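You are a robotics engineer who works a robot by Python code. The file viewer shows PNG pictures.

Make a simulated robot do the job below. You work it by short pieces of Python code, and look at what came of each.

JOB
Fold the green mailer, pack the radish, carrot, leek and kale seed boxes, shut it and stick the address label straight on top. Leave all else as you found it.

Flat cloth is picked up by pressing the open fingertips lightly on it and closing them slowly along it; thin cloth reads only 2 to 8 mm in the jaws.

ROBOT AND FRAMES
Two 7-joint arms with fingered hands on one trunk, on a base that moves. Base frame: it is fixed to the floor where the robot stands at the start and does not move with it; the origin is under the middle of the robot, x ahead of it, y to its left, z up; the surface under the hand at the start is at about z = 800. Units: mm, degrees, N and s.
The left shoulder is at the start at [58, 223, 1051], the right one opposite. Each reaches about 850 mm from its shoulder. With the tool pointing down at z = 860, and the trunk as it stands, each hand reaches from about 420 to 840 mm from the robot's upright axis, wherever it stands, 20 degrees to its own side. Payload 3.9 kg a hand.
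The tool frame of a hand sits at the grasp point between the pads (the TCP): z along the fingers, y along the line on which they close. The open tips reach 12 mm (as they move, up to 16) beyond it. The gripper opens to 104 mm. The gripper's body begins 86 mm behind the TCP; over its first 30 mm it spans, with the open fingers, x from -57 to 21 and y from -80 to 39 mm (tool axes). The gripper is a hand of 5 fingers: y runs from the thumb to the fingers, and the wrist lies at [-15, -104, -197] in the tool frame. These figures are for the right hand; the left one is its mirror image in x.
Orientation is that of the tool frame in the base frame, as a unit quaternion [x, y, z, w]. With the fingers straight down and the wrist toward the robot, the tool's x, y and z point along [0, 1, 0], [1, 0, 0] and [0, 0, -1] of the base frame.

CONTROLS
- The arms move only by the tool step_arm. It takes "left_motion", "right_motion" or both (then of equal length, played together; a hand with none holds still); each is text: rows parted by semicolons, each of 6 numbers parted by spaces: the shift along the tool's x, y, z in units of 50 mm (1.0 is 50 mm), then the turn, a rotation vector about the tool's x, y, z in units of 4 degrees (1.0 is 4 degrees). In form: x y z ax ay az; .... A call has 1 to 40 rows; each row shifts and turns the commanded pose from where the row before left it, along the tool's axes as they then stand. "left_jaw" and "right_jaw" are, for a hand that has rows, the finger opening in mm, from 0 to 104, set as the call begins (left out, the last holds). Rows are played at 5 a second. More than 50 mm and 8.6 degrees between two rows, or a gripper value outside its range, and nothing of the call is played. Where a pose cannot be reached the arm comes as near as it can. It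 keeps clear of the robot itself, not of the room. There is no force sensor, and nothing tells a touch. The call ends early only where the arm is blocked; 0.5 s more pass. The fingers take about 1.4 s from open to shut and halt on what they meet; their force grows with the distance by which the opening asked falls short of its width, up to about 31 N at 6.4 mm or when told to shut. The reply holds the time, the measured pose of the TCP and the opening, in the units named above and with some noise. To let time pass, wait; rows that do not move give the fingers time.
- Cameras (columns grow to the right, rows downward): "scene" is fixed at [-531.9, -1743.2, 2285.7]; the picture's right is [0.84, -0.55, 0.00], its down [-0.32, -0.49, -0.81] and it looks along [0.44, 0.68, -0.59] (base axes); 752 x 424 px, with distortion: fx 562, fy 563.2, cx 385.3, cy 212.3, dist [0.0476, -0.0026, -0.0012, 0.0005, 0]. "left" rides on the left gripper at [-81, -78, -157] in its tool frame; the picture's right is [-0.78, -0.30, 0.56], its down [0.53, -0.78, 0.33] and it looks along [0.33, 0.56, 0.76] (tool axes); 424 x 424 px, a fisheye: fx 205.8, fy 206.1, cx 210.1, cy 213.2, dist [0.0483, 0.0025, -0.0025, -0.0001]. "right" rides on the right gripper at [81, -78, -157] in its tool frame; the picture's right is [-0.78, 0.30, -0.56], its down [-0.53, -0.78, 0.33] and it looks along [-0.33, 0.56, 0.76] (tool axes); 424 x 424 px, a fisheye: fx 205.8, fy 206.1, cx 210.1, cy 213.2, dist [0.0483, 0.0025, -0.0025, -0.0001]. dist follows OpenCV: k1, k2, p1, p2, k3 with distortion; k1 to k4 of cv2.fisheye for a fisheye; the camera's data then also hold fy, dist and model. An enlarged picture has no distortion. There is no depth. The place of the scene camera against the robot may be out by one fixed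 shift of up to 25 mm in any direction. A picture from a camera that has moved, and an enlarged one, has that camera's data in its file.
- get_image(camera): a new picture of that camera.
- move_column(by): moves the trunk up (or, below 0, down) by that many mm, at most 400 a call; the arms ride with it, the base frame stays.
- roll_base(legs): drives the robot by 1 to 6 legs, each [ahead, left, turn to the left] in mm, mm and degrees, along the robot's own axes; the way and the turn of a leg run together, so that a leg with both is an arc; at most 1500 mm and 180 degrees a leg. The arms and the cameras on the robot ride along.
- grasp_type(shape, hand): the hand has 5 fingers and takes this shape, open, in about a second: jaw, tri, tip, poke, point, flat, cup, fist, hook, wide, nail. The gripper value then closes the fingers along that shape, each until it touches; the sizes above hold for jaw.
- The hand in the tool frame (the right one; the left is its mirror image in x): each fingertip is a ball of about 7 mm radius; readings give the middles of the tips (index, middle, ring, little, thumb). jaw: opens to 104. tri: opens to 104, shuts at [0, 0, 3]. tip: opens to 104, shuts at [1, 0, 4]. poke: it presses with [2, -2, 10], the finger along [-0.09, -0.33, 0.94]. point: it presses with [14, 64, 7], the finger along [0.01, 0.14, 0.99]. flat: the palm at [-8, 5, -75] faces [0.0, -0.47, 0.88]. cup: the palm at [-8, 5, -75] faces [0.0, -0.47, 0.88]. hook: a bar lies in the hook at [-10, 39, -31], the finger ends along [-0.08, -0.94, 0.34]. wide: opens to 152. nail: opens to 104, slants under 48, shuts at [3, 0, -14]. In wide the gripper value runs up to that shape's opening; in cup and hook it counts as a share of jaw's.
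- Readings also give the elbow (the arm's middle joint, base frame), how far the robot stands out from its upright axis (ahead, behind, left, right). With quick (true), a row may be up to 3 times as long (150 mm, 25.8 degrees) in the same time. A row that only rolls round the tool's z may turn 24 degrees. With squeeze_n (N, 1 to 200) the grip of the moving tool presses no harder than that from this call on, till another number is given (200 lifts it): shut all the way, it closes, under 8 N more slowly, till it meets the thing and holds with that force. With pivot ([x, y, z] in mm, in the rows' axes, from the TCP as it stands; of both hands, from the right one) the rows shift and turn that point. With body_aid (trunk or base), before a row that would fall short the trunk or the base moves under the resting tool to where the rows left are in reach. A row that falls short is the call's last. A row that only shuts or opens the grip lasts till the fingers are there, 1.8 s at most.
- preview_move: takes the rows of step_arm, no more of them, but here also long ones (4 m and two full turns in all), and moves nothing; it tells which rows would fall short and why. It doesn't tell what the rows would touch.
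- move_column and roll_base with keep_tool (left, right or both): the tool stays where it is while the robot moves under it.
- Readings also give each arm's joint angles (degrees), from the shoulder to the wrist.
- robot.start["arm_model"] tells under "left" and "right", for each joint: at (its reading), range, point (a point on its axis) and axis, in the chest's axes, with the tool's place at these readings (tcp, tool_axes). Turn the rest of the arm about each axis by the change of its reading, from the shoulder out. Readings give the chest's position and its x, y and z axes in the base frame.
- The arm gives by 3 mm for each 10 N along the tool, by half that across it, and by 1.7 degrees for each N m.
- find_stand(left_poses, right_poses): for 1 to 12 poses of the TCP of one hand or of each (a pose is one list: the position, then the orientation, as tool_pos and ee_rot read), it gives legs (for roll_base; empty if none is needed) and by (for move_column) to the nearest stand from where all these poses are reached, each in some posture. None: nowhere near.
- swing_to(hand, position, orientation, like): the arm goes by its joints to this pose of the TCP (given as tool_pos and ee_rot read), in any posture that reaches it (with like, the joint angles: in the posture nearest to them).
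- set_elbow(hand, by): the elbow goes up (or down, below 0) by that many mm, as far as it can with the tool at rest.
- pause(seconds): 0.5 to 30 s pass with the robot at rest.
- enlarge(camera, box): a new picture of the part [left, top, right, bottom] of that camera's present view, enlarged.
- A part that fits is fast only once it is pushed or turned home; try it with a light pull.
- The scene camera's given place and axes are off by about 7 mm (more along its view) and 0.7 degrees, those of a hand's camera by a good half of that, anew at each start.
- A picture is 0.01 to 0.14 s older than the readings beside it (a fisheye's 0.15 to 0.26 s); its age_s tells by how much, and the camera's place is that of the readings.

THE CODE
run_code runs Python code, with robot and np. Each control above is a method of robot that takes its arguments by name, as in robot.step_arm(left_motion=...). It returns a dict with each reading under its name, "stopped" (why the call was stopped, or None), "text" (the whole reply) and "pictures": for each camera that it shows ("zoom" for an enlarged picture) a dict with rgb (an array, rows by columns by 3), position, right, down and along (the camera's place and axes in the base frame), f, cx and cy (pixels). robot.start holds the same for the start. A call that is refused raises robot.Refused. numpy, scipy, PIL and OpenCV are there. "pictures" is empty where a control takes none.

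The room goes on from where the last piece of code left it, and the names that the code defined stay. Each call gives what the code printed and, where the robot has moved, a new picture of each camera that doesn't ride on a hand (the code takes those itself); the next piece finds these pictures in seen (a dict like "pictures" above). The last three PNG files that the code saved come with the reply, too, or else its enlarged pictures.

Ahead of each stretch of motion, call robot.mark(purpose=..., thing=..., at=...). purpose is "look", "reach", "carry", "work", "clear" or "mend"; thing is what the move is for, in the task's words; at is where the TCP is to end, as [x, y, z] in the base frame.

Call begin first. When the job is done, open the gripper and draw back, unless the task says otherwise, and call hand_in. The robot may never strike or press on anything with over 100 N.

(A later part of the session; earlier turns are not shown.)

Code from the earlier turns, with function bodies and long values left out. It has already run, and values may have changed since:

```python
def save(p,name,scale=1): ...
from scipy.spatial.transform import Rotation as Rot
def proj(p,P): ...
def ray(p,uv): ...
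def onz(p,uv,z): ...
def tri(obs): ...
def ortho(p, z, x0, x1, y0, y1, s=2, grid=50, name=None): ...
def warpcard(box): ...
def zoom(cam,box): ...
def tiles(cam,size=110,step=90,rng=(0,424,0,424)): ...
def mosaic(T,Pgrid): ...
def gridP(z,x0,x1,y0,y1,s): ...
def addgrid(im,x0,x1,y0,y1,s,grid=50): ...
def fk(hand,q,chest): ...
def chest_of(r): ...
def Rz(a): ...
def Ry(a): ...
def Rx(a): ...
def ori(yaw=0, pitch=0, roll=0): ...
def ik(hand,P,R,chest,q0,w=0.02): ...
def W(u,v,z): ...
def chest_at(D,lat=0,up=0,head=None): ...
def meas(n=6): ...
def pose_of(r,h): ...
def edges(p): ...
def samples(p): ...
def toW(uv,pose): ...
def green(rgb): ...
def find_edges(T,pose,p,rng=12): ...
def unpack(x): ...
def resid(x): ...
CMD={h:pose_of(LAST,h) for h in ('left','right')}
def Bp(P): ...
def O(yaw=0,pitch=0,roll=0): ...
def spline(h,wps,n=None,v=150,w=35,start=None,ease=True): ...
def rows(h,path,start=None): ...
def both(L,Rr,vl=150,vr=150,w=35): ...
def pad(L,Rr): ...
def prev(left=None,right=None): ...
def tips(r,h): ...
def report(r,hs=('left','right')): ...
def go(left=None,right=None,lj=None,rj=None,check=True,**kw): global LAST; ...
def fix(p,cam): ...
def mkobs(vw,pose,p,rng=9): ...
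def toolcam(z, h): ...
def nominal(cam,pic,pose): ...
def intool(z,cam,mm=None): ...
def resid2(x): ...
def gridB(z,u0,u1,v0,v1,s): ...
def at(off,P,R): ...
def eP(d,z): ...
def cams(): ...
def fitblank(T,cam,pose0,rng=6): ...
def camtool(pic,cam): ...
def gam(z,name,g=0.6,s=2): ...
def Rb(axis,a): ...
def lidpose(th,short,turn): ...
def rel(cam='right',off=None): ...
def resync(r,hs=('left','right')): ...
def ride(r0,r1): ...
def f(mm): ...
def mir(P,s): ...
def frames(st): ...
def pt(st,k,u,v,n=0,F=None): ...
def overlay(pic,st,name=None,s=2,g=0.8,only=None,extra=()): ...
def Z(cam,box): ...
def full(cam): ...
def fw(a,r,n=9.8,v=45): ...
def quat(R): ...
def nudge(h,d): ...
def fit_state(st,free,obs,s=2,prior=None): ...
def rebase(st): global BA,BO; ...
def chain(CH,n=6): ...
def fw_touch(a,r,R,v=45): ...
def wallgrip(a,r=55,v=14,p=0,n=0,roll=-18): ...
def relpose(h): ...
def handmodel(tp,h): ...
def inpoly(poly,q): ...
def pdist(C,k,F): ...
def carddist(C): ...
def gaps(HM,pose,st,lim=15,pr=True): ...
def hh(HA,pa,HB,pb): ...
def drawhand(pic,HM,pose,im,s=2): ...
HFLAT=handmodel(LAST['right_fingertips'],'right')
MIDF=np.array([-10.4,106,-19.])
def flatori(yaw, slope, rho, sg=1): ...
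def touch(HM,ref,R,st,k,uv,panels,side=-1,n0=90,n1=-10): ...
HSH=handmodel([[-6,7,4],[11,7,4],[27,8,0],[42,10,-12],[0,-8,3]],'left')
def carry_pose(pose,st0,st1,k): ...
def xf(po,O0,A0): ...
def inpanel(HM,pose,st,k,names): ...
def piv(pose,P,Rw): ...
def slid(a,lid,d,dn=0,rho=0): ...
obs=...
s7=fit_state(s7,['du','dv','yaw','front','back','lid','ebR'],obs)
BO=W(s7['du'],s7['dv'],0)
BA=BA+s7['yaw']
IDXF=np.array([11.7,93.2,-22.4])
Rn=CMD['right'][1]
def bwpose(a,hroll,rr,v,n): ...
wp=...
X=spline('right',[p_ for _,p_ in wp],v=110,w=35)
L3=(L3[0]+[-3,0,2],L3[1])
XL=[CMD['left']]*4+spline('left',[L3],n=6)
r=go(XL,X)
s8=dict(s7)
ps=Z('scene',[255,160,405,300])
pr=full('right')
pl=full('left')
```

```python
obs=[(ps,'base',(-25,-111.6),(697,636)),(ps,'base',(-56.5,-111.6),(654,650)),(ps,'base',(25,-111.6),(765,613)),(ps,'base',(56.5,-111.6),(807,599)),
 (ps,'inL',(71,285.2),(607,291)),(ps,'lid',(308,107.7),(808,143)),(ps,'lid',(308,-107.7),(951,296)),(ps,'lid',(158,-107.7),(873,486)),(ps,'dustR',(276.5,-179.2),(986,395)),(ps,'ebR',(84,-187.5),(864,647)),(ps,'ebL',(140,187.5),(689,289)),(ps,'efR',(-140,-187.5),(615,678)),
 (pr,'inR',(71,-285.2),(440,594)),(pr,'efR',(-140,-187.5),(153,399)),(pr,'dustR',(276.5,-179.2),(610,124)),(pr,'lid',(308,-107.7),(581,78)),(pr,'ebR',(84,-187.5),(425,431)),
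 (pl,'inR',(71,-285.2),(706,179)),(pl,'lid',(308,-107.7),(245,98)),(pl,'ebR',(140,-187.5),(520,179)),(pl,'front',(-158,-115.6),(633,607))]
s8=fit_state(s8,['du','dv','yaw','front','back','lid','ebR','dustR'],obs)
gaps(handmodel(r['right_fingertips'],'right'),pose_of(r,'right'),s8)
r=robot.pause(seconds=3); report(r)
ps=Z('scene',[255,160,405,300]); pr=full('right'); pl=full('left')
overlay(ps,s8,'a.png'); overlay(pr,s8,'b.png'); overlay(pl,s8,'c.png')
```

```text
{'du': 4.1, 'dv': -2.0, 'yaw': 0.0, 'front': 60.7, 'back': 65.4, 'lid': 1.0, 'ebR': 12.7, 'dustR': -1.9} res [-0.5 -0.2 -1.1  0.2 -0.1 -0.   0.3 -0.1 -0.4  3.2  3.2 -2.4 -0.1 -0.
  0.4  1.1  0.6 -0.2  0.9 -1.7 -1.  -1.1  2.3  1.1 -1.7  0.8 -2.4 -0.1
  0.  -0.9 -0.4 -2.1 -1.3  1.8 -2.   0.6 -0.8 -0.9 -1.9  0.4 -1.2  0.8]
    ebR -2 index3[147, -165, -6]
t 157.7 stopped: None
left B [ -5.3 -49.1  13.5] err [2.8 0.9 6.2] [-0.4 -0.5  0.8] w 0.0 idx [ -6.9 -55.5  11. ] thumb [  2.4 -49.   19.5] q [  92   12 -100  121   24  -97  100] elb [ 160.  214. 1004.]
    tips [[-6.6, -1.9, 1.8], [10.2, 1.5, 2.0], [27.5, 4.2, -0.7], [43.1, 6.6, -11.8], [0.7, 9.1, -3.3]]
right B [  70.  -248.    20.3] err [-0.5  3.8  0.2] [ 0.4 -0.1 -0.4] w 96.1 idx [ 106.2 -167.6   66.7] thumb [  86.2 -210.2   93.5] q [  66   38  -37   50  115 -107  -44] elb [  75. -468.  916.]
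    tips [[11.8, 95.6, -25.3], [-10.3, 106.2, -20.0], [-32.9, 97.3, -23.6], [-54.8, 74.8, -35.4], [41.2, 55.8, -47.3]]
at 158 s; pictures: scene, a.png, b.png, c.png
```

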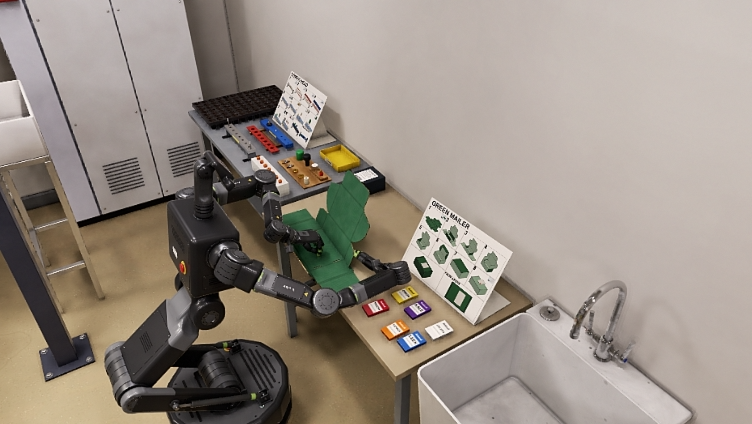

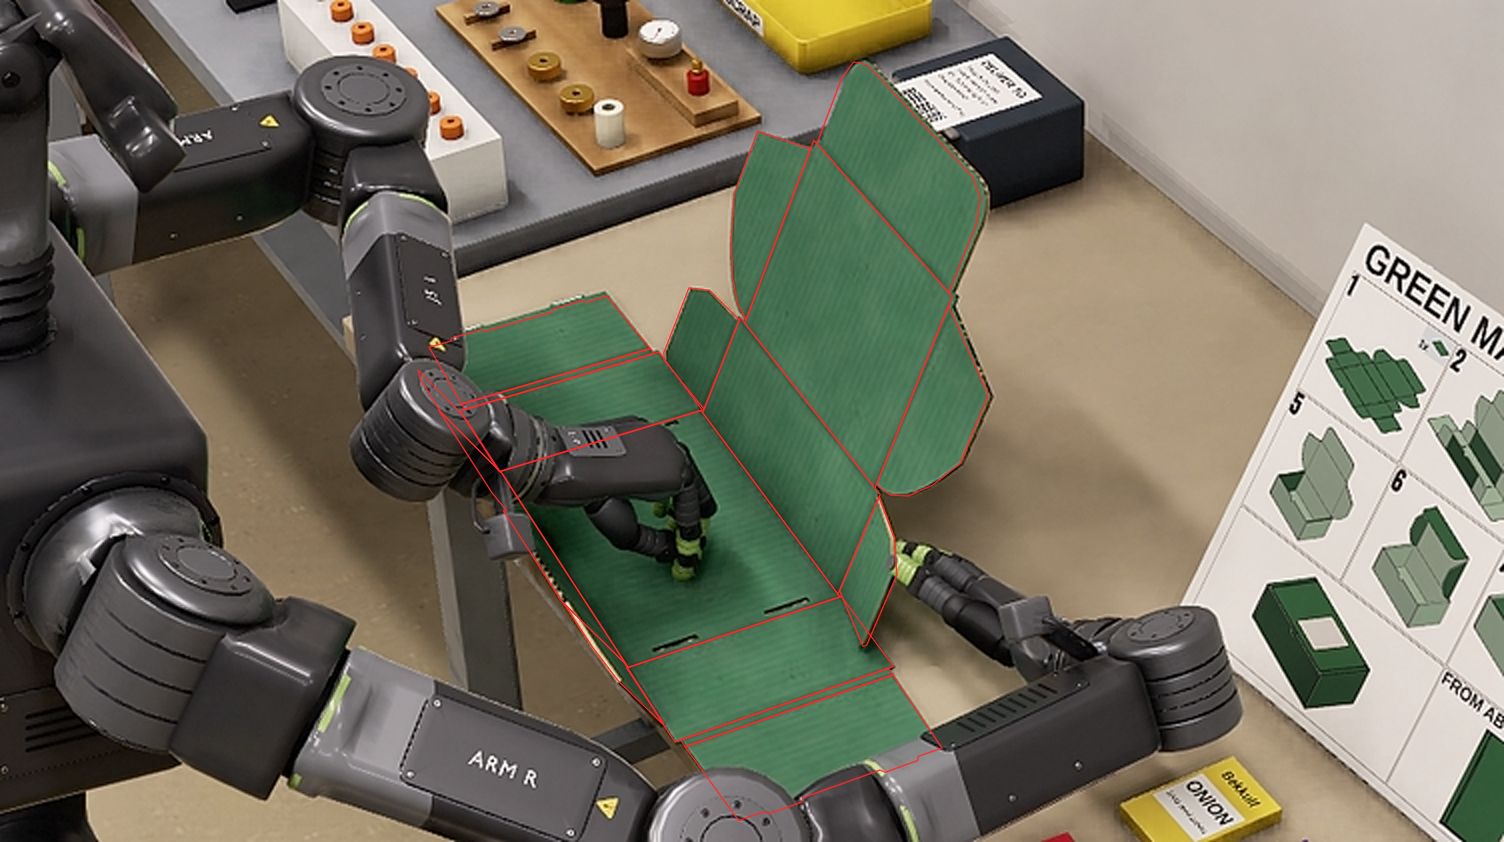

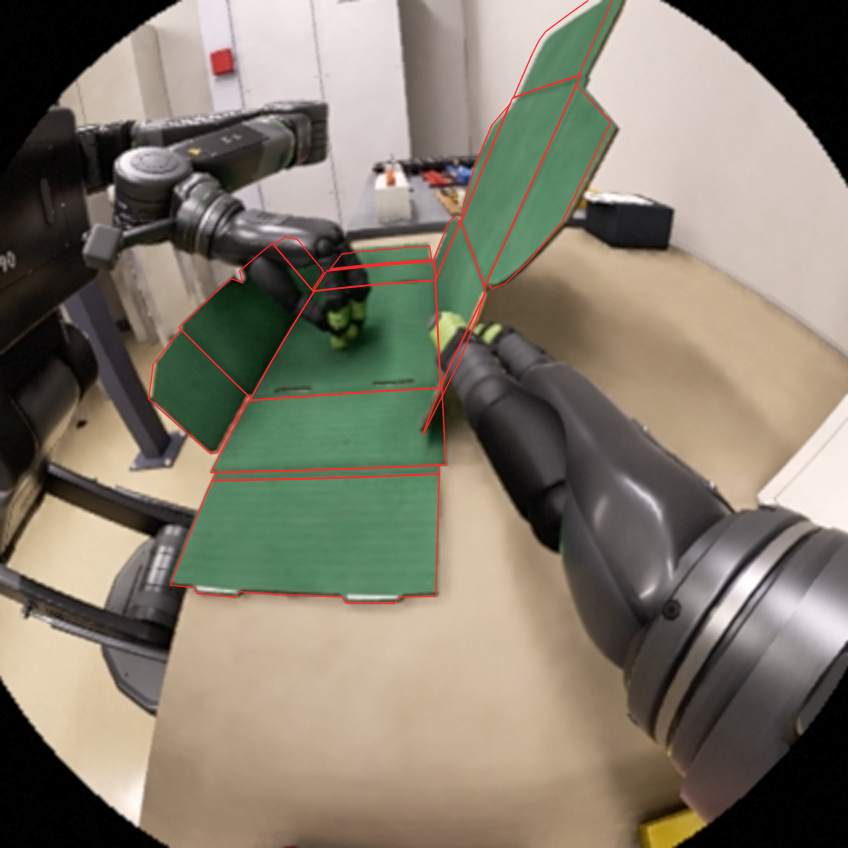

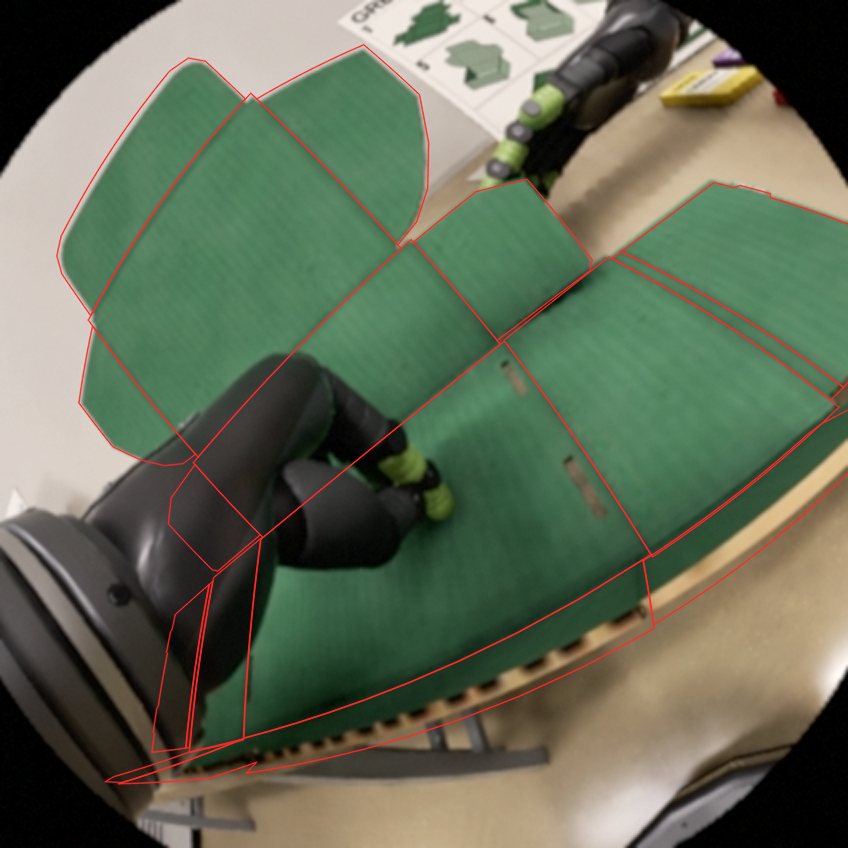

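```python
BO=W(s8['du'],s8['dv'],0); BA=BA+s8['yaw']; s8.update(du=0,dv=0,yaw=0); print(BO,BA)
Rc=CMD['right'][1]
for rho in (50,60,70,80):
    for sl_ in (0,7,14):
        Rt=flatori(90,sl_,rho); print(rho,sl_,round(np.degrees(Rot.from_matrix(Rt@Rc.T).magnitude())),end='; ')
print()
def earpose(k,phi,a,R,d=52,rr=52,ref=MIDF,n=-8.7,base=None):
    wall='back' if k[1]=='b' else 'front'; su=1 if k[1]=='b' else -1; sv=1 if k[2]=='L' else -1
    st=dict(base or s8); st[wall]=a; st[k]=phi
    return st,at(ref,pt(st,k,su*(77+rr),sv*(115.6+d),n),R)
Lact=pose_of(r,'left')
E1=[earpose('ebR',p_,a,flatori(y,9,rho),d=d) for p_,a,y,rho,d in ((18,80,90,66,58),(35,88,92,70,56),(60,89,94,70,54),(90,89,96,70,52),(110,89,96,70,50),(126,89,96,70,48))]
for st_,p_ in E1:
    print(st_['ebR'],Bp(p_[0]+p_[1]@MIDF).round(),hh(HSH,Lact,HFLAT,p_),end=''); gaps(HFLAT,p_,st_,lim=10)
gaps(HSH,Lact,E1[-1][0])
X=spline('right',[p_ for _,p_ in E1],v=100); prev(None,X)
```

```text
[248.92617442 -64.21615947 799.4       ] -4.953885473446711
50 0 11; 50 7 7; 50 14 9; 60 0 19; 60 7 17; 60 14 18; 70 0 28; 70 7 27; 70 14 27; 80 0 37; 80 7 37; 80 14 37; 
18 [  77. -173.   55.] (121, 'index1', 'middle3')    ebR -3 index3[147, -186, 2]
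35 [  54. -166.   55.] (105, 'index1', 'middle3')    ebR 0 middle3[129, -172, -9], topR 8 little3[70, -207, 17], inR 8 little3[70, -207, 17]
60 [  35. -150.   55.] (83, 'index1', 'middle3')    ebR 0 middle3[129, -170, -9], outR 8 little3[53, -190, 17]
90 [  26. -124.   55.] (55, 'index1', 'middle3')    ebR 0 middle3[129, -168, -9], outR 8 little3[45, -164, 17]
110 [  28. -107.   55.] (40, 'index1', 'middle3')    ebR 0 middle3[129, -166, -9], outR 8 little3[47, -146, 17]
126 [ 34. -94.  55.] (32, 'index1', 'middle3')    ebR 0 middle3[129, -164, -9], outR 8 little3[53, -134, 17]
    base -4 thumb3[-16, -46, 6], ebR 13 index1[124, -210, 5], table -1 thumb3
10 rows: every row is in reach
at 158 s; pictures: scene
```

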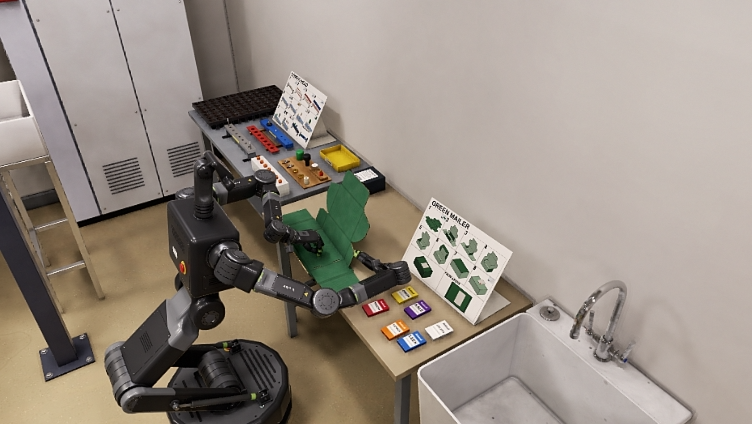

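```python
E1=[earpose('ebR',p_,a,flatori(y,9,rho),d=d) for p_,a,y,rho,d in ((20,78,90,58,54),(38,86,92,64,49),(62,88,94,66,46),(90,88,96,66,44),(114,88,96,66,43),(134,88,96,66,42))]
st_,p_=E1[-1]; print(Bp(p_[0]+p_[1]@MIDF).round(),hh(HSH,Lact,HFLAT,p_)); gaps(HFLAT,p_,st_); gaps(HSH,Lact,st_)
X=spline('right',[p_ for _,p_ in E1],v=90)
robot.mark(purpose='work',thing='right back ear of the green mailer',at=[float(x) for x in X[-1][0]])
r=go(None,X)
s9=st_
ps=Z('scene',[265,180,395,290]); pr=full('right'); pl=full('left')
overlay(ps,s9,'a.png'); overlay(pr,s9,'b.png'); overlay(pl,s9,'c.png')
```

```text
[ 43. -93.  55.] (37, 'index1', 'middle3')
    base 14 little3[65, -132, 19], back 12 little3[95, -132, 13], ebR 0 middle3[129, -158, -9], outR 10 little3[65, -132, 19], table 13 little3
    base -4 thumb3[-16, -46, 6], ebR 14 index1[123, -210, -9], table -1 thumb3
10 rows: every row is in reach
t 160.9 stopped: None
left B [ -9.9 -46.9  13.4] err [2.3 1.1 6.1] [-0.4 -0.4  0.6] w 0.0 idx [-11.6 -53.3  10.9] thumb [ -2.3 -46.9  19.4] q [  92   12 -100  121   24  -97  100] elb [ 160.  214. 1004.]
    tips [[-6.6, -1.9, 1.8], [10.2, 1.5, 2.0], [27.5, 4.2, -0.7], [43.1, 6.6, -11.8], [0.7, 9.1, -3.3]]
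right B [ -11.  -182.5   52.2] err [2.2 2.8 1.3] [ 0.3 -0.  -0.7] w 0.0 idx [  36.  -100.4   78.3] thumb [  30.8 -142.   112.7] q [  58   40  -38   72  127 -102  -14] elb [  46. -476.  885.]
    tips [[12.1, 94.6, -23.1], [-10.3, 106.2, -20.0], [-32.9, 97.3, -23.6], [-54.8, 74.8, -35.4], [41.2, 55.8, -47.3]]
at 161 s; pictures: scene, a.png, b.png, c.png
```

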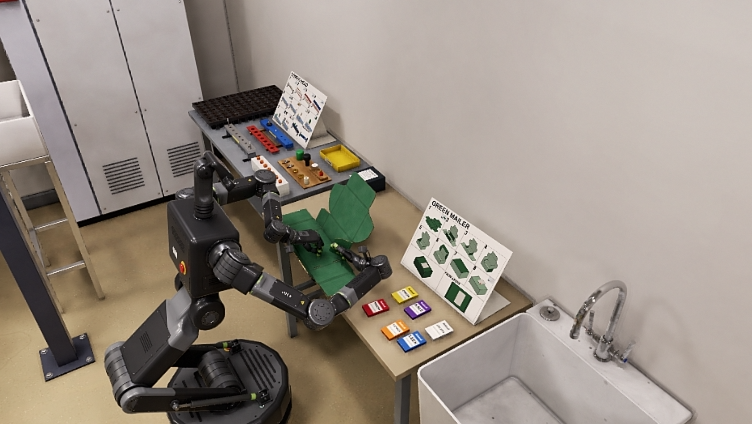

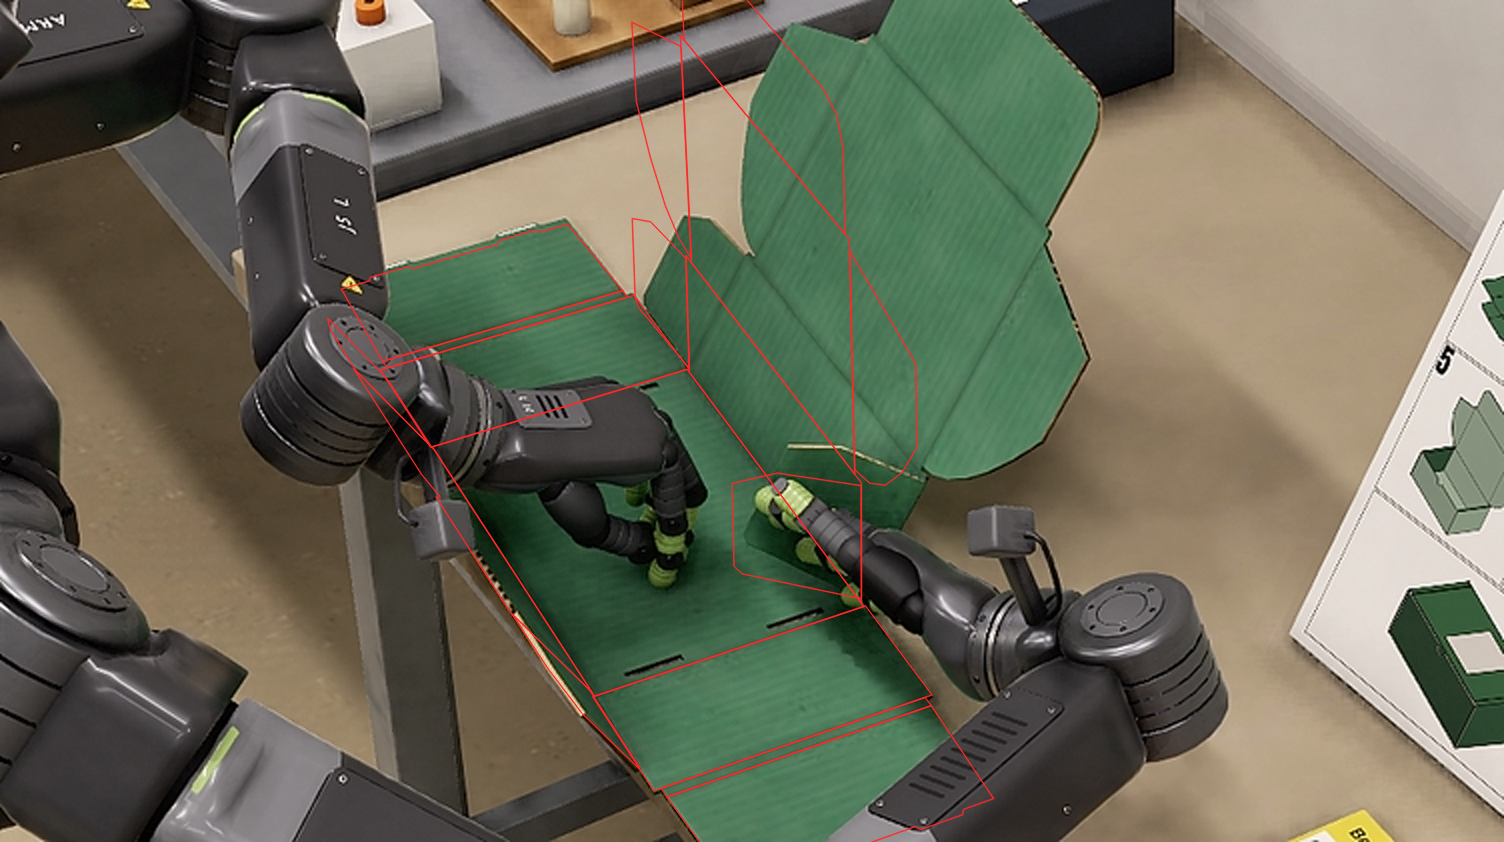

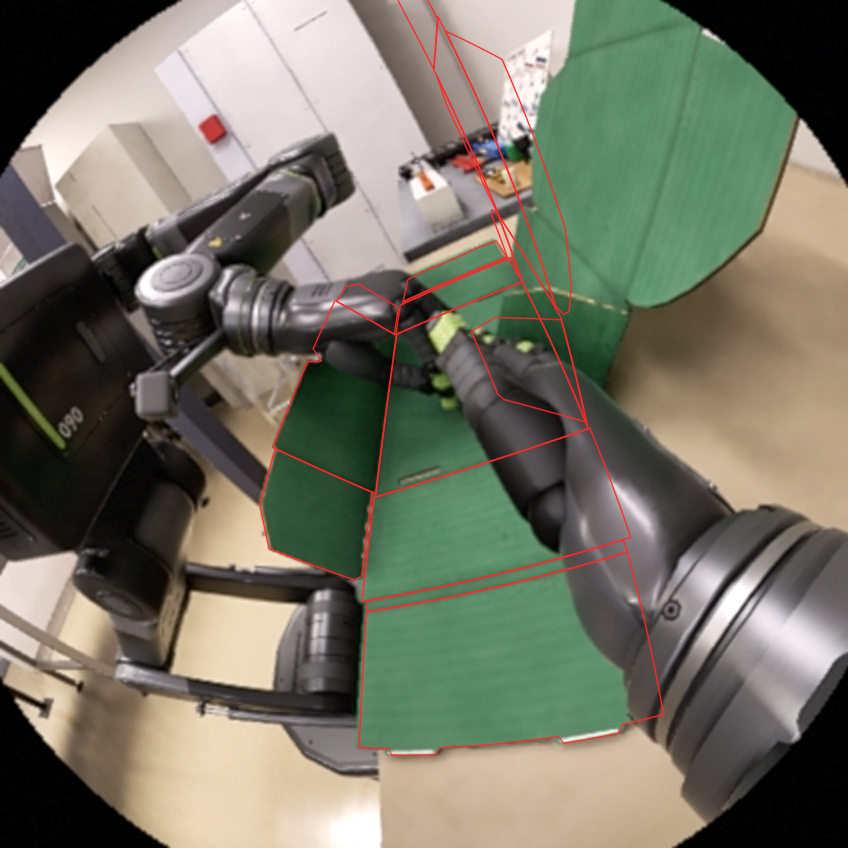

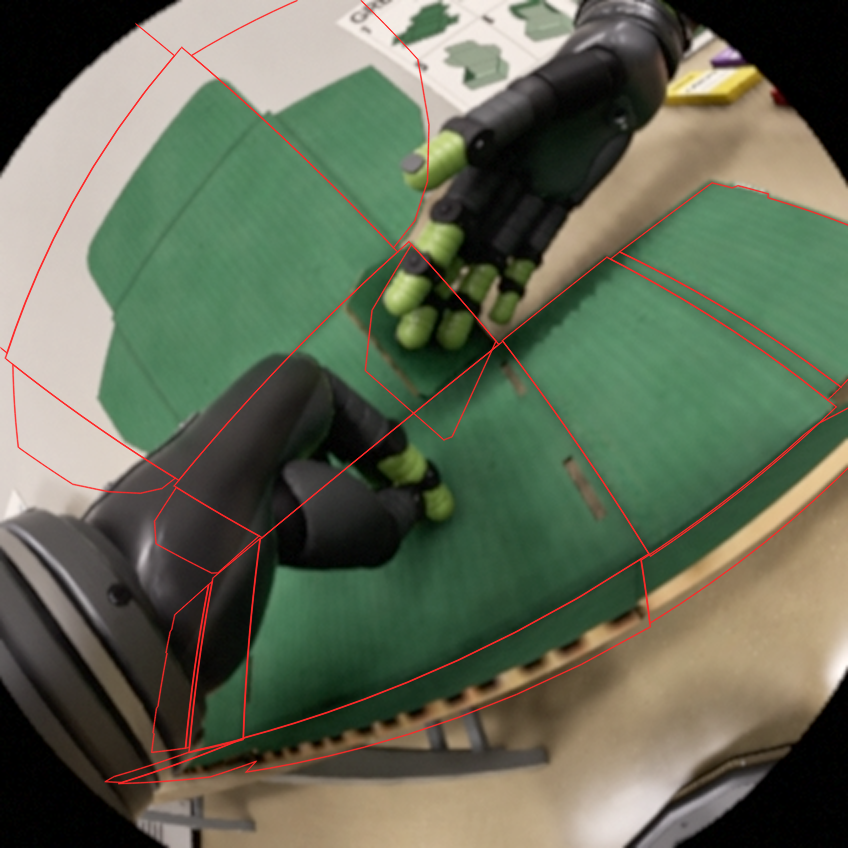

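```python
obs=[(ps,'base',(-25,-111.6),(682,657)),(ps,'base',(-56.5,-111.6),(626,675)),(ps,'base',(25,-111.6),(768,627)),(ps,'base',(56.5,-111.6),(821,609)),
 (ps,'inL',(71,285.2),(567,219)),(ps,'lid',(308,107.7),(872,39)),(ps,'lid',(308,-107.7),(1050,232)),(ps,'lid',(158,-107.7),(923,468)),(ps,'dustR',(276.5,-179.2),(1089,358)),(ps,'ebR',(140,-187.5),(789,445)),(ps,'ebR',(84,-187.5),(746,542)),(ps,'ebL',(140,187.5),(685,216)),(ps,'efR',(-140,-187.5),(583,712)),
 (pr,'ebR',(140,-187.5),(503,294)),(pr,'dustR',(276.5,-179.2),(797,116)),(pl,'lid',(308,-107.7),(268,113)),(pl,'ebR',(140,-187.5),(347,303)),(pl,'ebR',(84,-187.5),(422,397)),(pl,'front',(-158,-115.6),(640,615))]
s9=fit_state(dict(s9,back=55,ebR=120),['du','dv','yaw','front','back','lid','ebR','dustR'],obs)
E2=[earpose('efR',p_,a,flatori(y,9,rho),d=d,rr=50,base=s9) for p_,a,y,rho,d in ((0,54,80,72,46),(2,68,80,74,46),(15,80,80,76,46),(38,84,80,78,46),(62,84,80,80,46),(90,82,80,80,46),(114,78,80,80,46),(134,74,80,80,46))]
Lact=pose_of(r,'left')
for st_,p_ in E2:
    print(st_['efR'],Bp(p_[0]+p_[1]@MIDF).round(),hh(HSH,Lact,HFLAT,p_),end=''); gaps(HFLAT,p_,dict(st_,ebR=65),lim=10)
    gaps(HSH,Lact,st_,lim=8)
```

```text
{'du': -0.9, 'dv': -0.8, 'yaw': -0.5, 'front': 63.0, 'back': 61.5, 'lid': -2.6, 'ebR': 126.1, 'dustR': 273.7} res [ -2.    0.4  -2.    0.5  -1.1   1.2  -0.3   1.3   2.2   2.6  -1.7  -2.4
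  -3.6   1.   -4.8   1.8  19.2 -22.6  -2.6   2.4  -2.2  -2.8  -3.3  -0.7
  -0.6  -1.   -0.5   1.9   3.4  10.8   0.7  -6.7   0.5   2.8   0.5   0.7
   0.1   0. ]
0 [-116. -161.   37.] (60, 'cam', 'thumb3')    efR -4 index3[-150, -168, -4]
    base -4 thumb3[-15, -46, 6], table -1 thumb3
2 [-105. -162.   46.] (57, 'cam', 'index3')    efR -1 middle2[-132, -186, -9]
    base -4 thumb3[-15, -46, 6], table -1 thumb3
15 [ -85. -162.   52.] (62, 'cam', 'index3')    efR 0 middle3[-127, -162, -9], outR 5 little3[-79, -205, 13], topR 5 little3[-79, -205, 13], inR 5 little3[-79, -205, 13]
    base -4 thumb3[-15, -46, 6], front 2 wrist[-191, -29, 5], table -1 thumb3
38 [ -63. -157.   54.] (71, 'cam', 'thumb3')    efR 0 middle3[-127, -162, -9], outR 6 little3[-59, -200, 15], topR 6 little3[-59, -200, 15], inR 8 little3[-59, -200, 15], table 9 little3
    base -4 thumb3[-15, -46, 6], front 1 wrist[-191, -29, -2], table -1 thumb3
62 [ -48. -145.   55.] (74, 'cam', 'thumb3')    efR 0 middle3[-127, -162, -9], outR 7 little3[-45, -187, 16], table 10 little3
    base -4 thumb3[-15, -46, 6], front 1 wrist[-191, -29, -2], table -1 thumb3
90 [ -40. -125.   58.] (56, 'palm', 'index3')    efR 0 middle3[-127, -162, -9], outR 10 little3[-38, -167, 18]
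    base -4 thumb3[-15, -46, 6], front 1 wrist[-191, -29, 2], table -1 thumb3
114 [ -45. -105.   60.] (36, 'thumb1', 'middle3')    efR 0 middle3[-127, -162, -9]
    base -4 thumb3[-15, -46, 6], front 2 wrist[-190, -29, 9], table -1 thumb3
134 [-55. -90.  61.] (20, 'thumb1', 'middle3')    efR 0 middle3[-127, -162, -9]
    base -4 thumb3[-15, -46, 6], front 5 wrist[-189, -29, 17], efR 6 thumb1[-148, -187, 22], table -1 thumb3
at 161 s; pictures: none, as the robot has not moved
```

```python
obs2=[o for o in obs if o[1]!='dustR']
s9=fit_state(dict(s9,dustR=0),['du','dv','yaw','front','back','lid','ebR'],obs2)
BO=W(s9['du'],s9['dv'],0); BA=BA+s9['yaw']; s9.update(du=0,dv=0,yaw=0); print(BO,BA)
E2=[earpose('efR',p_,a,flatori(y,9,rho),d=d,rr=50,base=s9) for p_,a,y,rho,d in ((0,54,80,72,46),(2,68,80,74,45),(15,79,80,76,44),(38,82,80,78,44),(62,82,80,80,44),(90,80,80,80,45),(114,76,80,80,46),(133,72,80,80,47))]
way=[at(MIDF,W(22,-150,58),flatori(94,9,67)),at(MIDF,W(-25,-203,56),flatori(88,9,69)),at(MIDF,W(-95,-208,46),flatori(83,9,70)),at(MIDF,W(-124,-192,39),flatori(80,9,72))]
X=spline('right',way+[p_ for _,p_ in E2],v=[150,170,170,140]+[110]+[90]*7,w=35)
sx=dict(s9,ebR=60)
for p_ in X[:14]:
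    print(Bp(p_[0]+p_[1]@MIDF).round(),hh(HSH,Lact,HFLAT,p_),end=''); gaps(HFLAT,p_,sx,lim=10)
prev(None,X)
```

```text
{'du': 0.1, 'dv': 0.3, 'yaw': -0.1, 'front': 61.4, 'back': 59.7, 'lid': -1.6, 'ebR': 122.9} res [-0.5 -0.7 -0.4 -0.5  0.2 -0.2  0.8 -0.2  0.4  2.1  0.9 -2.8  0.3 -0.1
 -2.   0.4  0.   1.3 -0.9 -3.9 -2.9 -1.3  0.2 -0.8  1.2  0.3  1.4 -2.3
  0.4 -0.3  0.2 -2.3  0.2  0.5]
[249.09482281 -63.91526195 799.4       ] -5.011508372905064
[ 42. -97.  55.] (40, 'index1', 'middle3')    ebR -9 ring2[105, -160, -1]
[  39. -110.   56.] (48, 'index1', 'middle3')    ebR -9 middle1[117, -182, -2]
[  33. -130.   58.] (62, 'index1', 'middle3')    ebR -7 ring3[89, -173, 2]
[  20. -154.   58.] (83, 'index1', 'middle3')    ebR 7 middle3[97, -202, 5]
[   1. -183.   57.] (110, 'index1', 'middle3')    
[ -23. -202.   56.] (120, 'cam', 'index3')    
[ -53. -207.   53.] (104, 'cam', 'index3')    inR 7 little3[-40, -249, 16], table 10 little3
[ -83. -208.   48.] (92, 'cam', 'index3')    inR 2 little3[-73, -251, 10], table 7 little3
[-109. -205.   43.] (84, 'cam', 'index3')    
[-124. -191.   39.] (75, 'cam', 'index3')    
[-118. -167.   37.] (63, 'cam', 'index3')    efR 9 middle2[-133, -191, -18]
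[-107. -161.   42.] (58, 'cam', 'thumb3')    efR -4 middle2[-131, -186, -6]
[ -92. -161.   50.] (58, 'cam', 'index3')    efR -8 ring3[-108, -175, 0], outR 7 little3[-88, -203, 11], topR 9 little3[-88, -203, 11], inR 10 little3[-88, -203, 11]
[ -75. -159.   53.] (65, 'cam', 'thumb3')    efR 6 ring3[-104, -173, 15], outR 5 little3[-73, -202, 14], topR 5 little3[-73, -202, 14], inR 6 little3[-73, -202, 14], table 8 little3
21 rows: every row is in reach
at 161 s; pictures: scene
```

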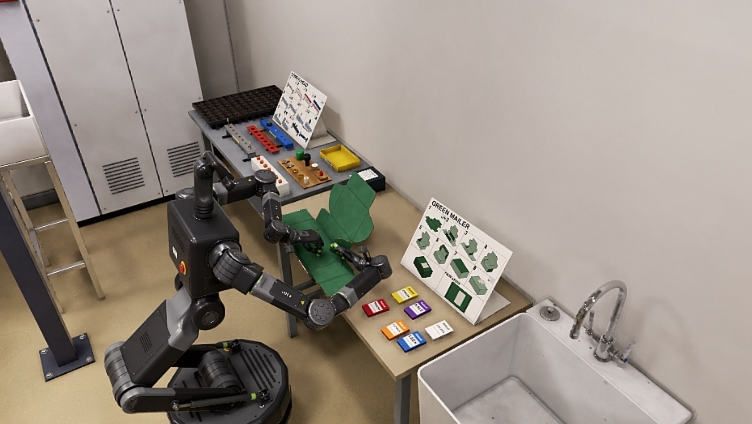

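```python
E2=[earpose('efR',p_,a,flatori(y,9,rho),d=d,rr=55,base=s9) for p_,a,y,rho,d in ((0,55,80,72,45),(2,68,80,74,44),(15,79,80,76,43),(38,82,80,78,43),(62,82,80,80,43),(90,80,80,80,44),(114,76,80,80,45),(133,72,80,80,46))]
way=[at(MIDF,W(22,-150,58),flatori(94,9,67)),at(MIDF,W(-25,-203,59),flatori(88,9,69)),at(MIDF,W(-95,-208,55),flatori(83,9,70)),at(MIDF,W(-127,-192,46),flatori(80,9,72))]
X=spline('right',way+[p_ for _,p_ in E2],v=[150,170,170,130]+[100]+[90]*7,w=35)
robot.mark(purpose='work',thing='right front ear of the green mailer',at=[float(x) for x in X[-1][0]])
r=go(None,X)
s10=dict(E2[-1][0],ebR=60,back=55)
ps=Z('scene',[265,180,395,290]); pr=full('right'); pl=full('left')
overlay(ps,s10,'a.png'); overlay(pr,s10,'b.png'); overlay(pl,s10,'c.png')
```

```text
21 rows: every row is in reach
t 165.8 stopped: None
left B [-10.4 -48.3  13.7] err [1.9 0.  6.4] [-0.4 -0.3  0.4] w 0.0 idx [-13.2 -53.9  11.1] thumb [ -2.8 -48.3  19.7] q [  93   12 -100  121   25  -96  101] elb [ 164.  212. 1008.]
    tips [[-5.9, -3.0, 1.6], [10.2, 1.5, 2.0], [27.5, 4.2, -0.7], [43.1, 6.6, -11.8], [0.7, 9.1, -3.3]]
right B [-136.7 -158.3   77.8] err [ 0.7  3.  -0.5] [ 0.6 -0.2 -0.4] w 0.0 idx [-58.5 -94.7  90.1] thumb [ -71.7 -135.4  125.7] q [ 35  68 -38 113 145 -64  -2] elb [ -83. -578.  930.]
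    tips [[11.6, 97.6, -25.4], [-9.7, 108.2, -21.2], [-32.4, 98.4, -24.0], [-54.8, 74.8, -35.4], [41.2, 55.8, -47.3]]
at 166 s; pictures: scene, a.png, b.png, c.png
```

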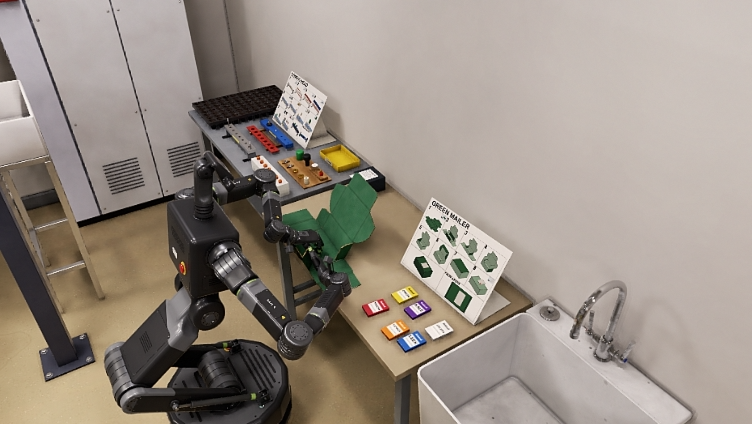

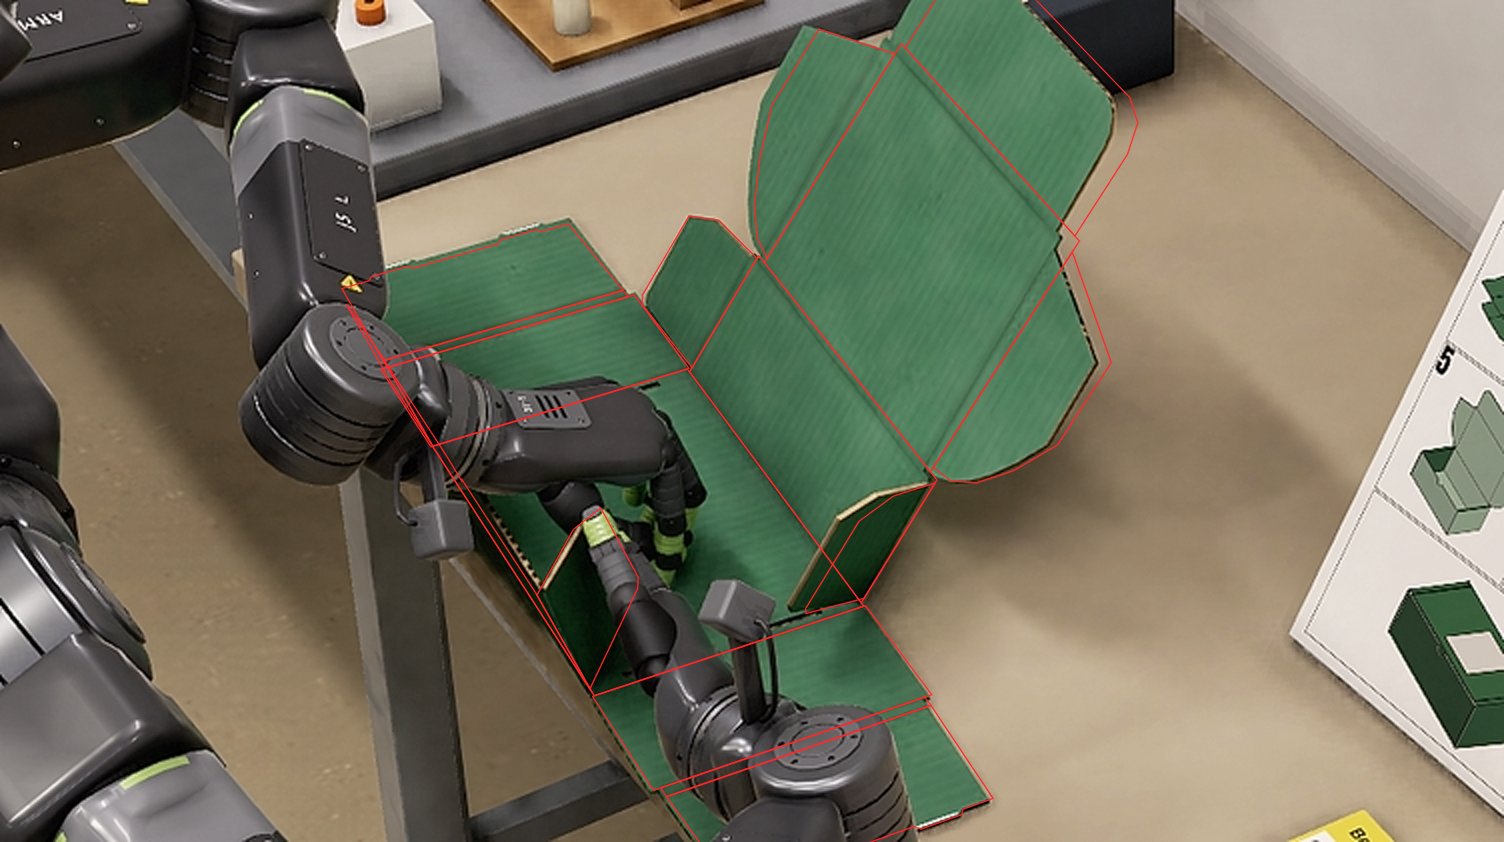

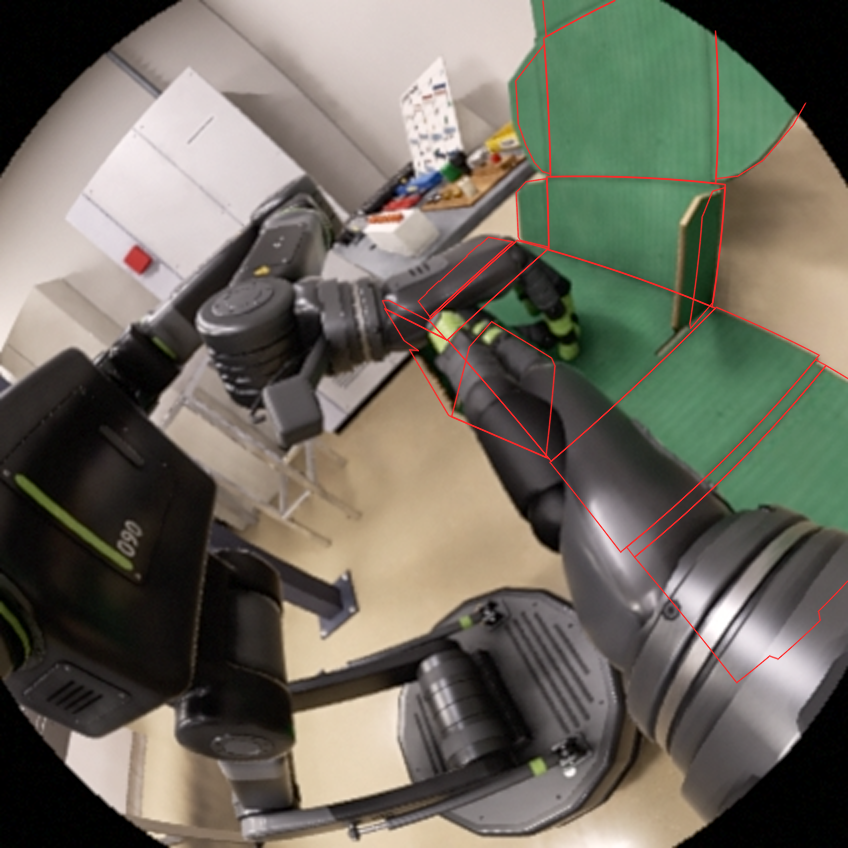

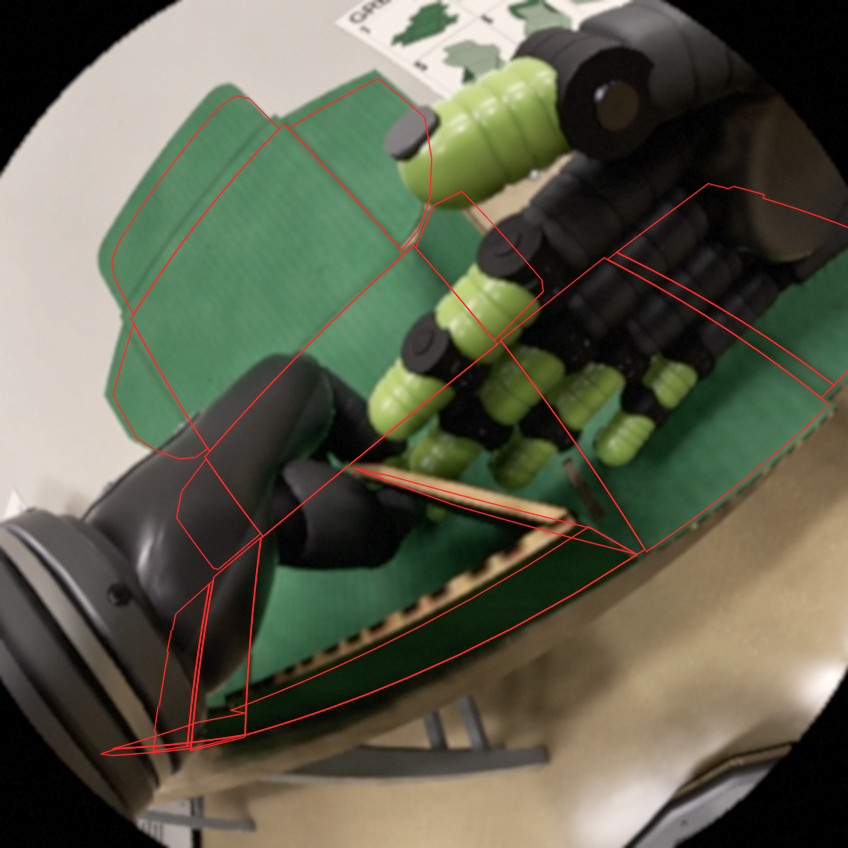

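```python
pz=Z('scene',[350,275,465,360]); save(pz,'a.png',2)
```

```text
at 166 s; pictures: a.png
```

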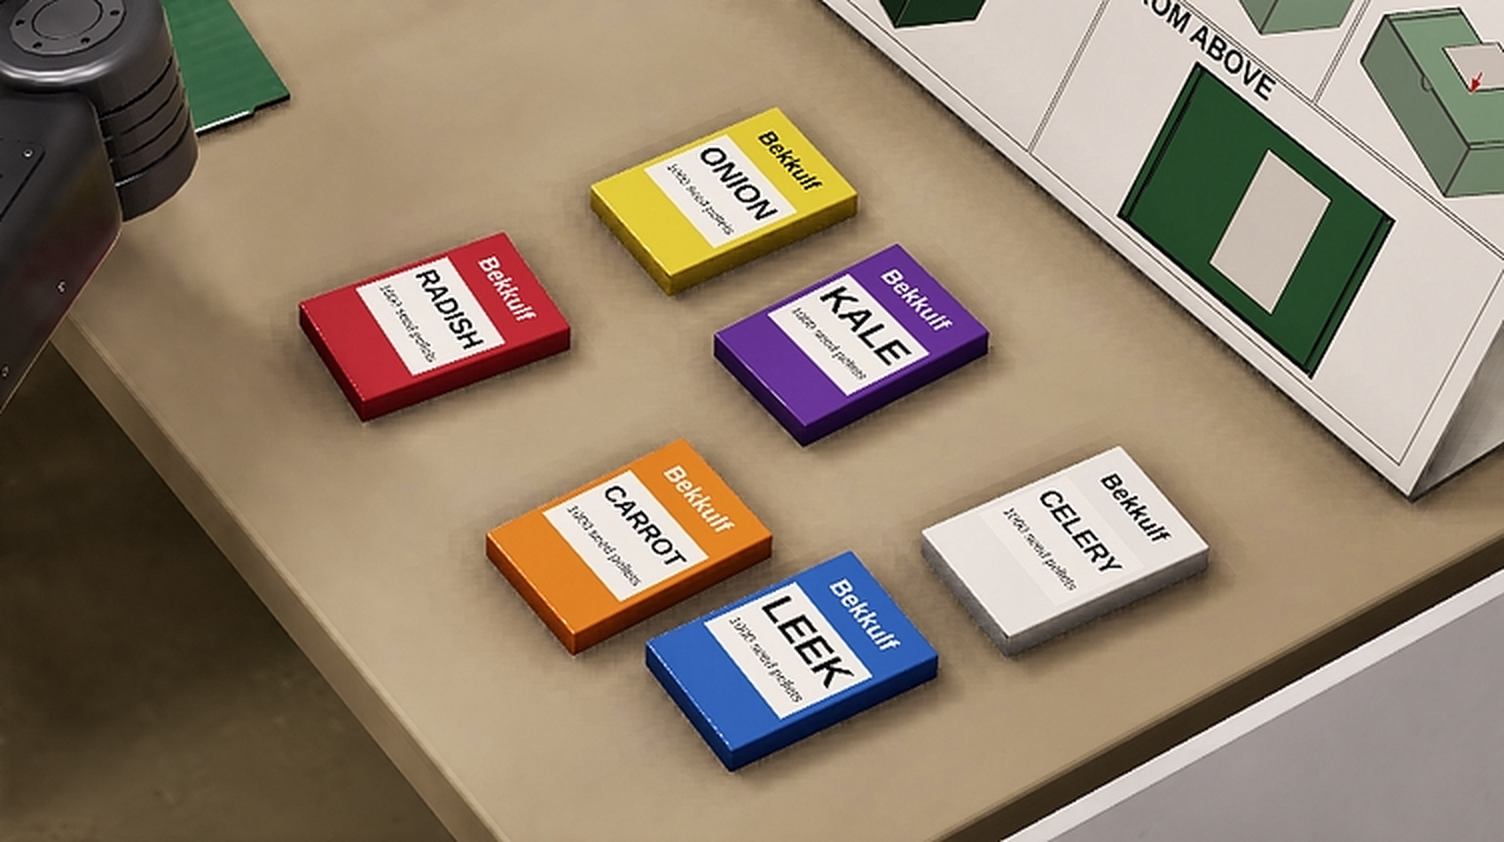

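```python
px={'radish':[(300,304),(503,232),(571,322),(364,401)],'onion':[(591,189),(778,108),(858,194),(669,278)],'kale':[(714,337),(897,243),(988,331),(804,429)],'carrot':[(486,536),(682,438),(772,535),(573,636)],'leek':[(646,646),(849,550),(938,654),(731,754)],'celery':[(922,531),(1117,447),(1208,546),(1007,638)]}
SEED={}
# height from the near corner
Pb=onz(pz,(np.array([364,420.])+.5)/2-.5,799.6)
for h_ in (13,14,15,16,17): print(h_,(onz(pz,(np.array([364,401.])+.5)/2-.5,799.6+h_)-Pb).round(1))
for k,v in px.items():
    C=np.array([onz(pz,(np.array(p_)+.5)/2-.5,814.6) for p_ in v]); c=C.mean(0); e1=(C[1]-C[0]+C[2]-C[3])/2; e2=(C[0]-C[3]+C[1]-C[2])/2
    SEED[k]=(c,np.degrees(np.arctan2(e1[1],e1[0]))); print(k,c.round(1),round(SEED[k][1],1),round(np.degrees(np.arctan2(-e2[0],e2[1])),1),np.linalg.norm(e1).round(1),np.linalg.norm(e2).round(1))
def seedgap(HM,pose,skip=()):
    C=HM[0]@pose[1].T+pose[0]; out=[]
    for k,(c,a) in SEED.items():
        if k in skip: continue
        q=abs((C-[c[0],c[1],807])@Rz(a))-[42,29,7.6]; d=np.linalg.norm(np.maximum(q,0),axis=1)+np.minimum(q.max(1),0)-HM[1]; out.append((round(d.min()),k,HM[2][d.argmin()]))
    return min(out)
# left: to the front wall
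Lg=(W(-82,35,52),O(0,6,-10)); Lab=(W(-90,35,104),O(0,2,-10))
Lw=[(W(-18,-44,62),O(-3,12,-4)),(W(-55,-5,112),O(-1,5,-8)),Lab,(W(-88,35,80),O(0,3,-10)),Lg]
XL=[CMD['left']]*3+spline('left',Lw,v=[130,150,130,90,70])
Rp=at(MIDF,W(-8,-312,17),flatori(90,13,0))
Rw_=[at(MIDF,W(-40,-140,66),flatori(82,9,72)),at(MIDF,W(-25,-225,62),flatori(86,11,38)),at(MIDF,W(-12,-295,36),flatori(89,13,10)),Rp]
X=spline('right',Rw_,v=150,w=38)
XL,X=pad(XL,X); prev(XL,X)
H40=handmodel([[-6,27,3],[11,27,4],[28,28,0],[43,35,-12],[0,-28,3]],'left')
sx=dict(s10,ebR=72,efR=75,front=73,back=57)
for a,b in zip(XL,X):
    print(Bp(a[0]).round(),Bp(b[0]+b[1]@MIDF).round(),hh(H40,a,HFLAT,b),seedgap(HFLAT,b),end=''); gaps(H40,a,sx,lim=8); gaps(HFLAT,b,sx,lim=8)
```

```text
13 [-1.6 -2.8 13. ]
14 [-2.1 -3.6 14. ]
15 [-2.6 -4.4 15. ]
16 [-3.1 -5.2 16. ]
17 [-3.7 -6.1 17. ]
radish [ 268.7 -496.6  814.6] -5.6 -5.9 84.7 54.0
onion [ 395.4 -501.5  814.6] -1.4 -2.3 85.4 55.1
kale [ 391.3 -588.2  814.6] 2.0 0.8 85.6 55.2
carrot [ 267.1 -625.4  814.6] 0.6 0.0 84.8 55.3
leek [ 284.4 -699.7  814.6] -1.7 -2.8 85.1 55.3
celery [ 394.6 -710.6  814.6] -3.6 -4.0 84.3 55.4
16 rows: every row is in reach
[-12. -48.   7.] [-55. -96.  67.] (24, 'thumb1', 'middle3') (64, 'radish', 'wristjoint')    base -10 thumb3[-46, -46, 0], front -1 wrist[-185, -30, 15], table -13 thumb3
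    efR -9 ring2[-117, -152, 0]
[-12. -48.   7.] [ -50. -111.   67.] (38, 'palm', 'middle3') (59, 'radish', 'wristjoint')    base -10 thumb3[-46, -46, 0], front -1 wrist[-185, -30, 15], table -13 thumb3
    efR -8 middle2[-134, -162, 1]
[-12. -48.   7.] [ -42. -133.   66.] (58, 'palm', 'middle3') (57, 'radish', 'wristjoint')    base -10 thumb3[-46, -46, 0], front -1 wrist[-185, -30, 15], table -13 thumb3
    efR -5 middle3[-128, -170, -3]
[-12. -48.  13.] [ -36. -153.   67.] (79, 'palm', 'middle3') (61, 'radish', 'wristjoint')    base -9 thumb3[-38, -46, 0], front 6 wrist[-191, -29, 18], table -7 thumb3
    
[-13. -48.  31.] [ -32. -171.   68.] (99, 'cam', 'thumb3') (68, 'radish', 'wristjoint')    
    
[-17. -45.  54.] [ -30. -188.   67.] (127, 'index3', 'middle3') (68, 'radish', 'palm')    
    
[-23. -39.  77.] [ -28. -204.   66.] (147, 'index3', 'middle3') (63, 'radish', 'palm')    
    
[-38. -23. 100.] [ -26. -221.   63.] (180, 'index3', 'middle3') (60, 'radish', 'palm')    
    
[-55.  -5. 112.] [ -23. -238.   59.] (218, 'index3', 'middle3') (57, 'radish', 'palm')    
    
[-74.  16. 110.] [ -20. -257.   55.] (259, 'index3', 'middle3') (53, 'radish', 'palm')    
    
[-89.  34. 106.] [ -16. -275.   48.] (296, 'index3', 'middle3') (48, 'radish', 'little1')    
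    
[-89.  35.  93.] [ -13. -291.   39.] (313, 'index3', 'middle3') (39, 'radish', 'little1')    
    
[-87.  35.  76.] [ -10. -303.   29.] (324, 'index3', 'middle3') (29, 'radish', 'little1')    front 7 thumb3[-154, 34, -16]
    
[-85.  35.  63.] [  -9. -310.   20.] (330, 'index3', 'middle3') (22, 'radish', 'little1')    
    
[-83.  35.  54.] [  -8. -312.   17.] (331, 'index3', 'middle3') (19, 'radish', 'little1')    
    table 8 ring3
[-82.  35.  52.] [  -8. -312.   17.] (331, 'index3', 'middle3') (19, 'radish', 'little1')    
    table 8 ring3
at 166 s; pictures: scene
```

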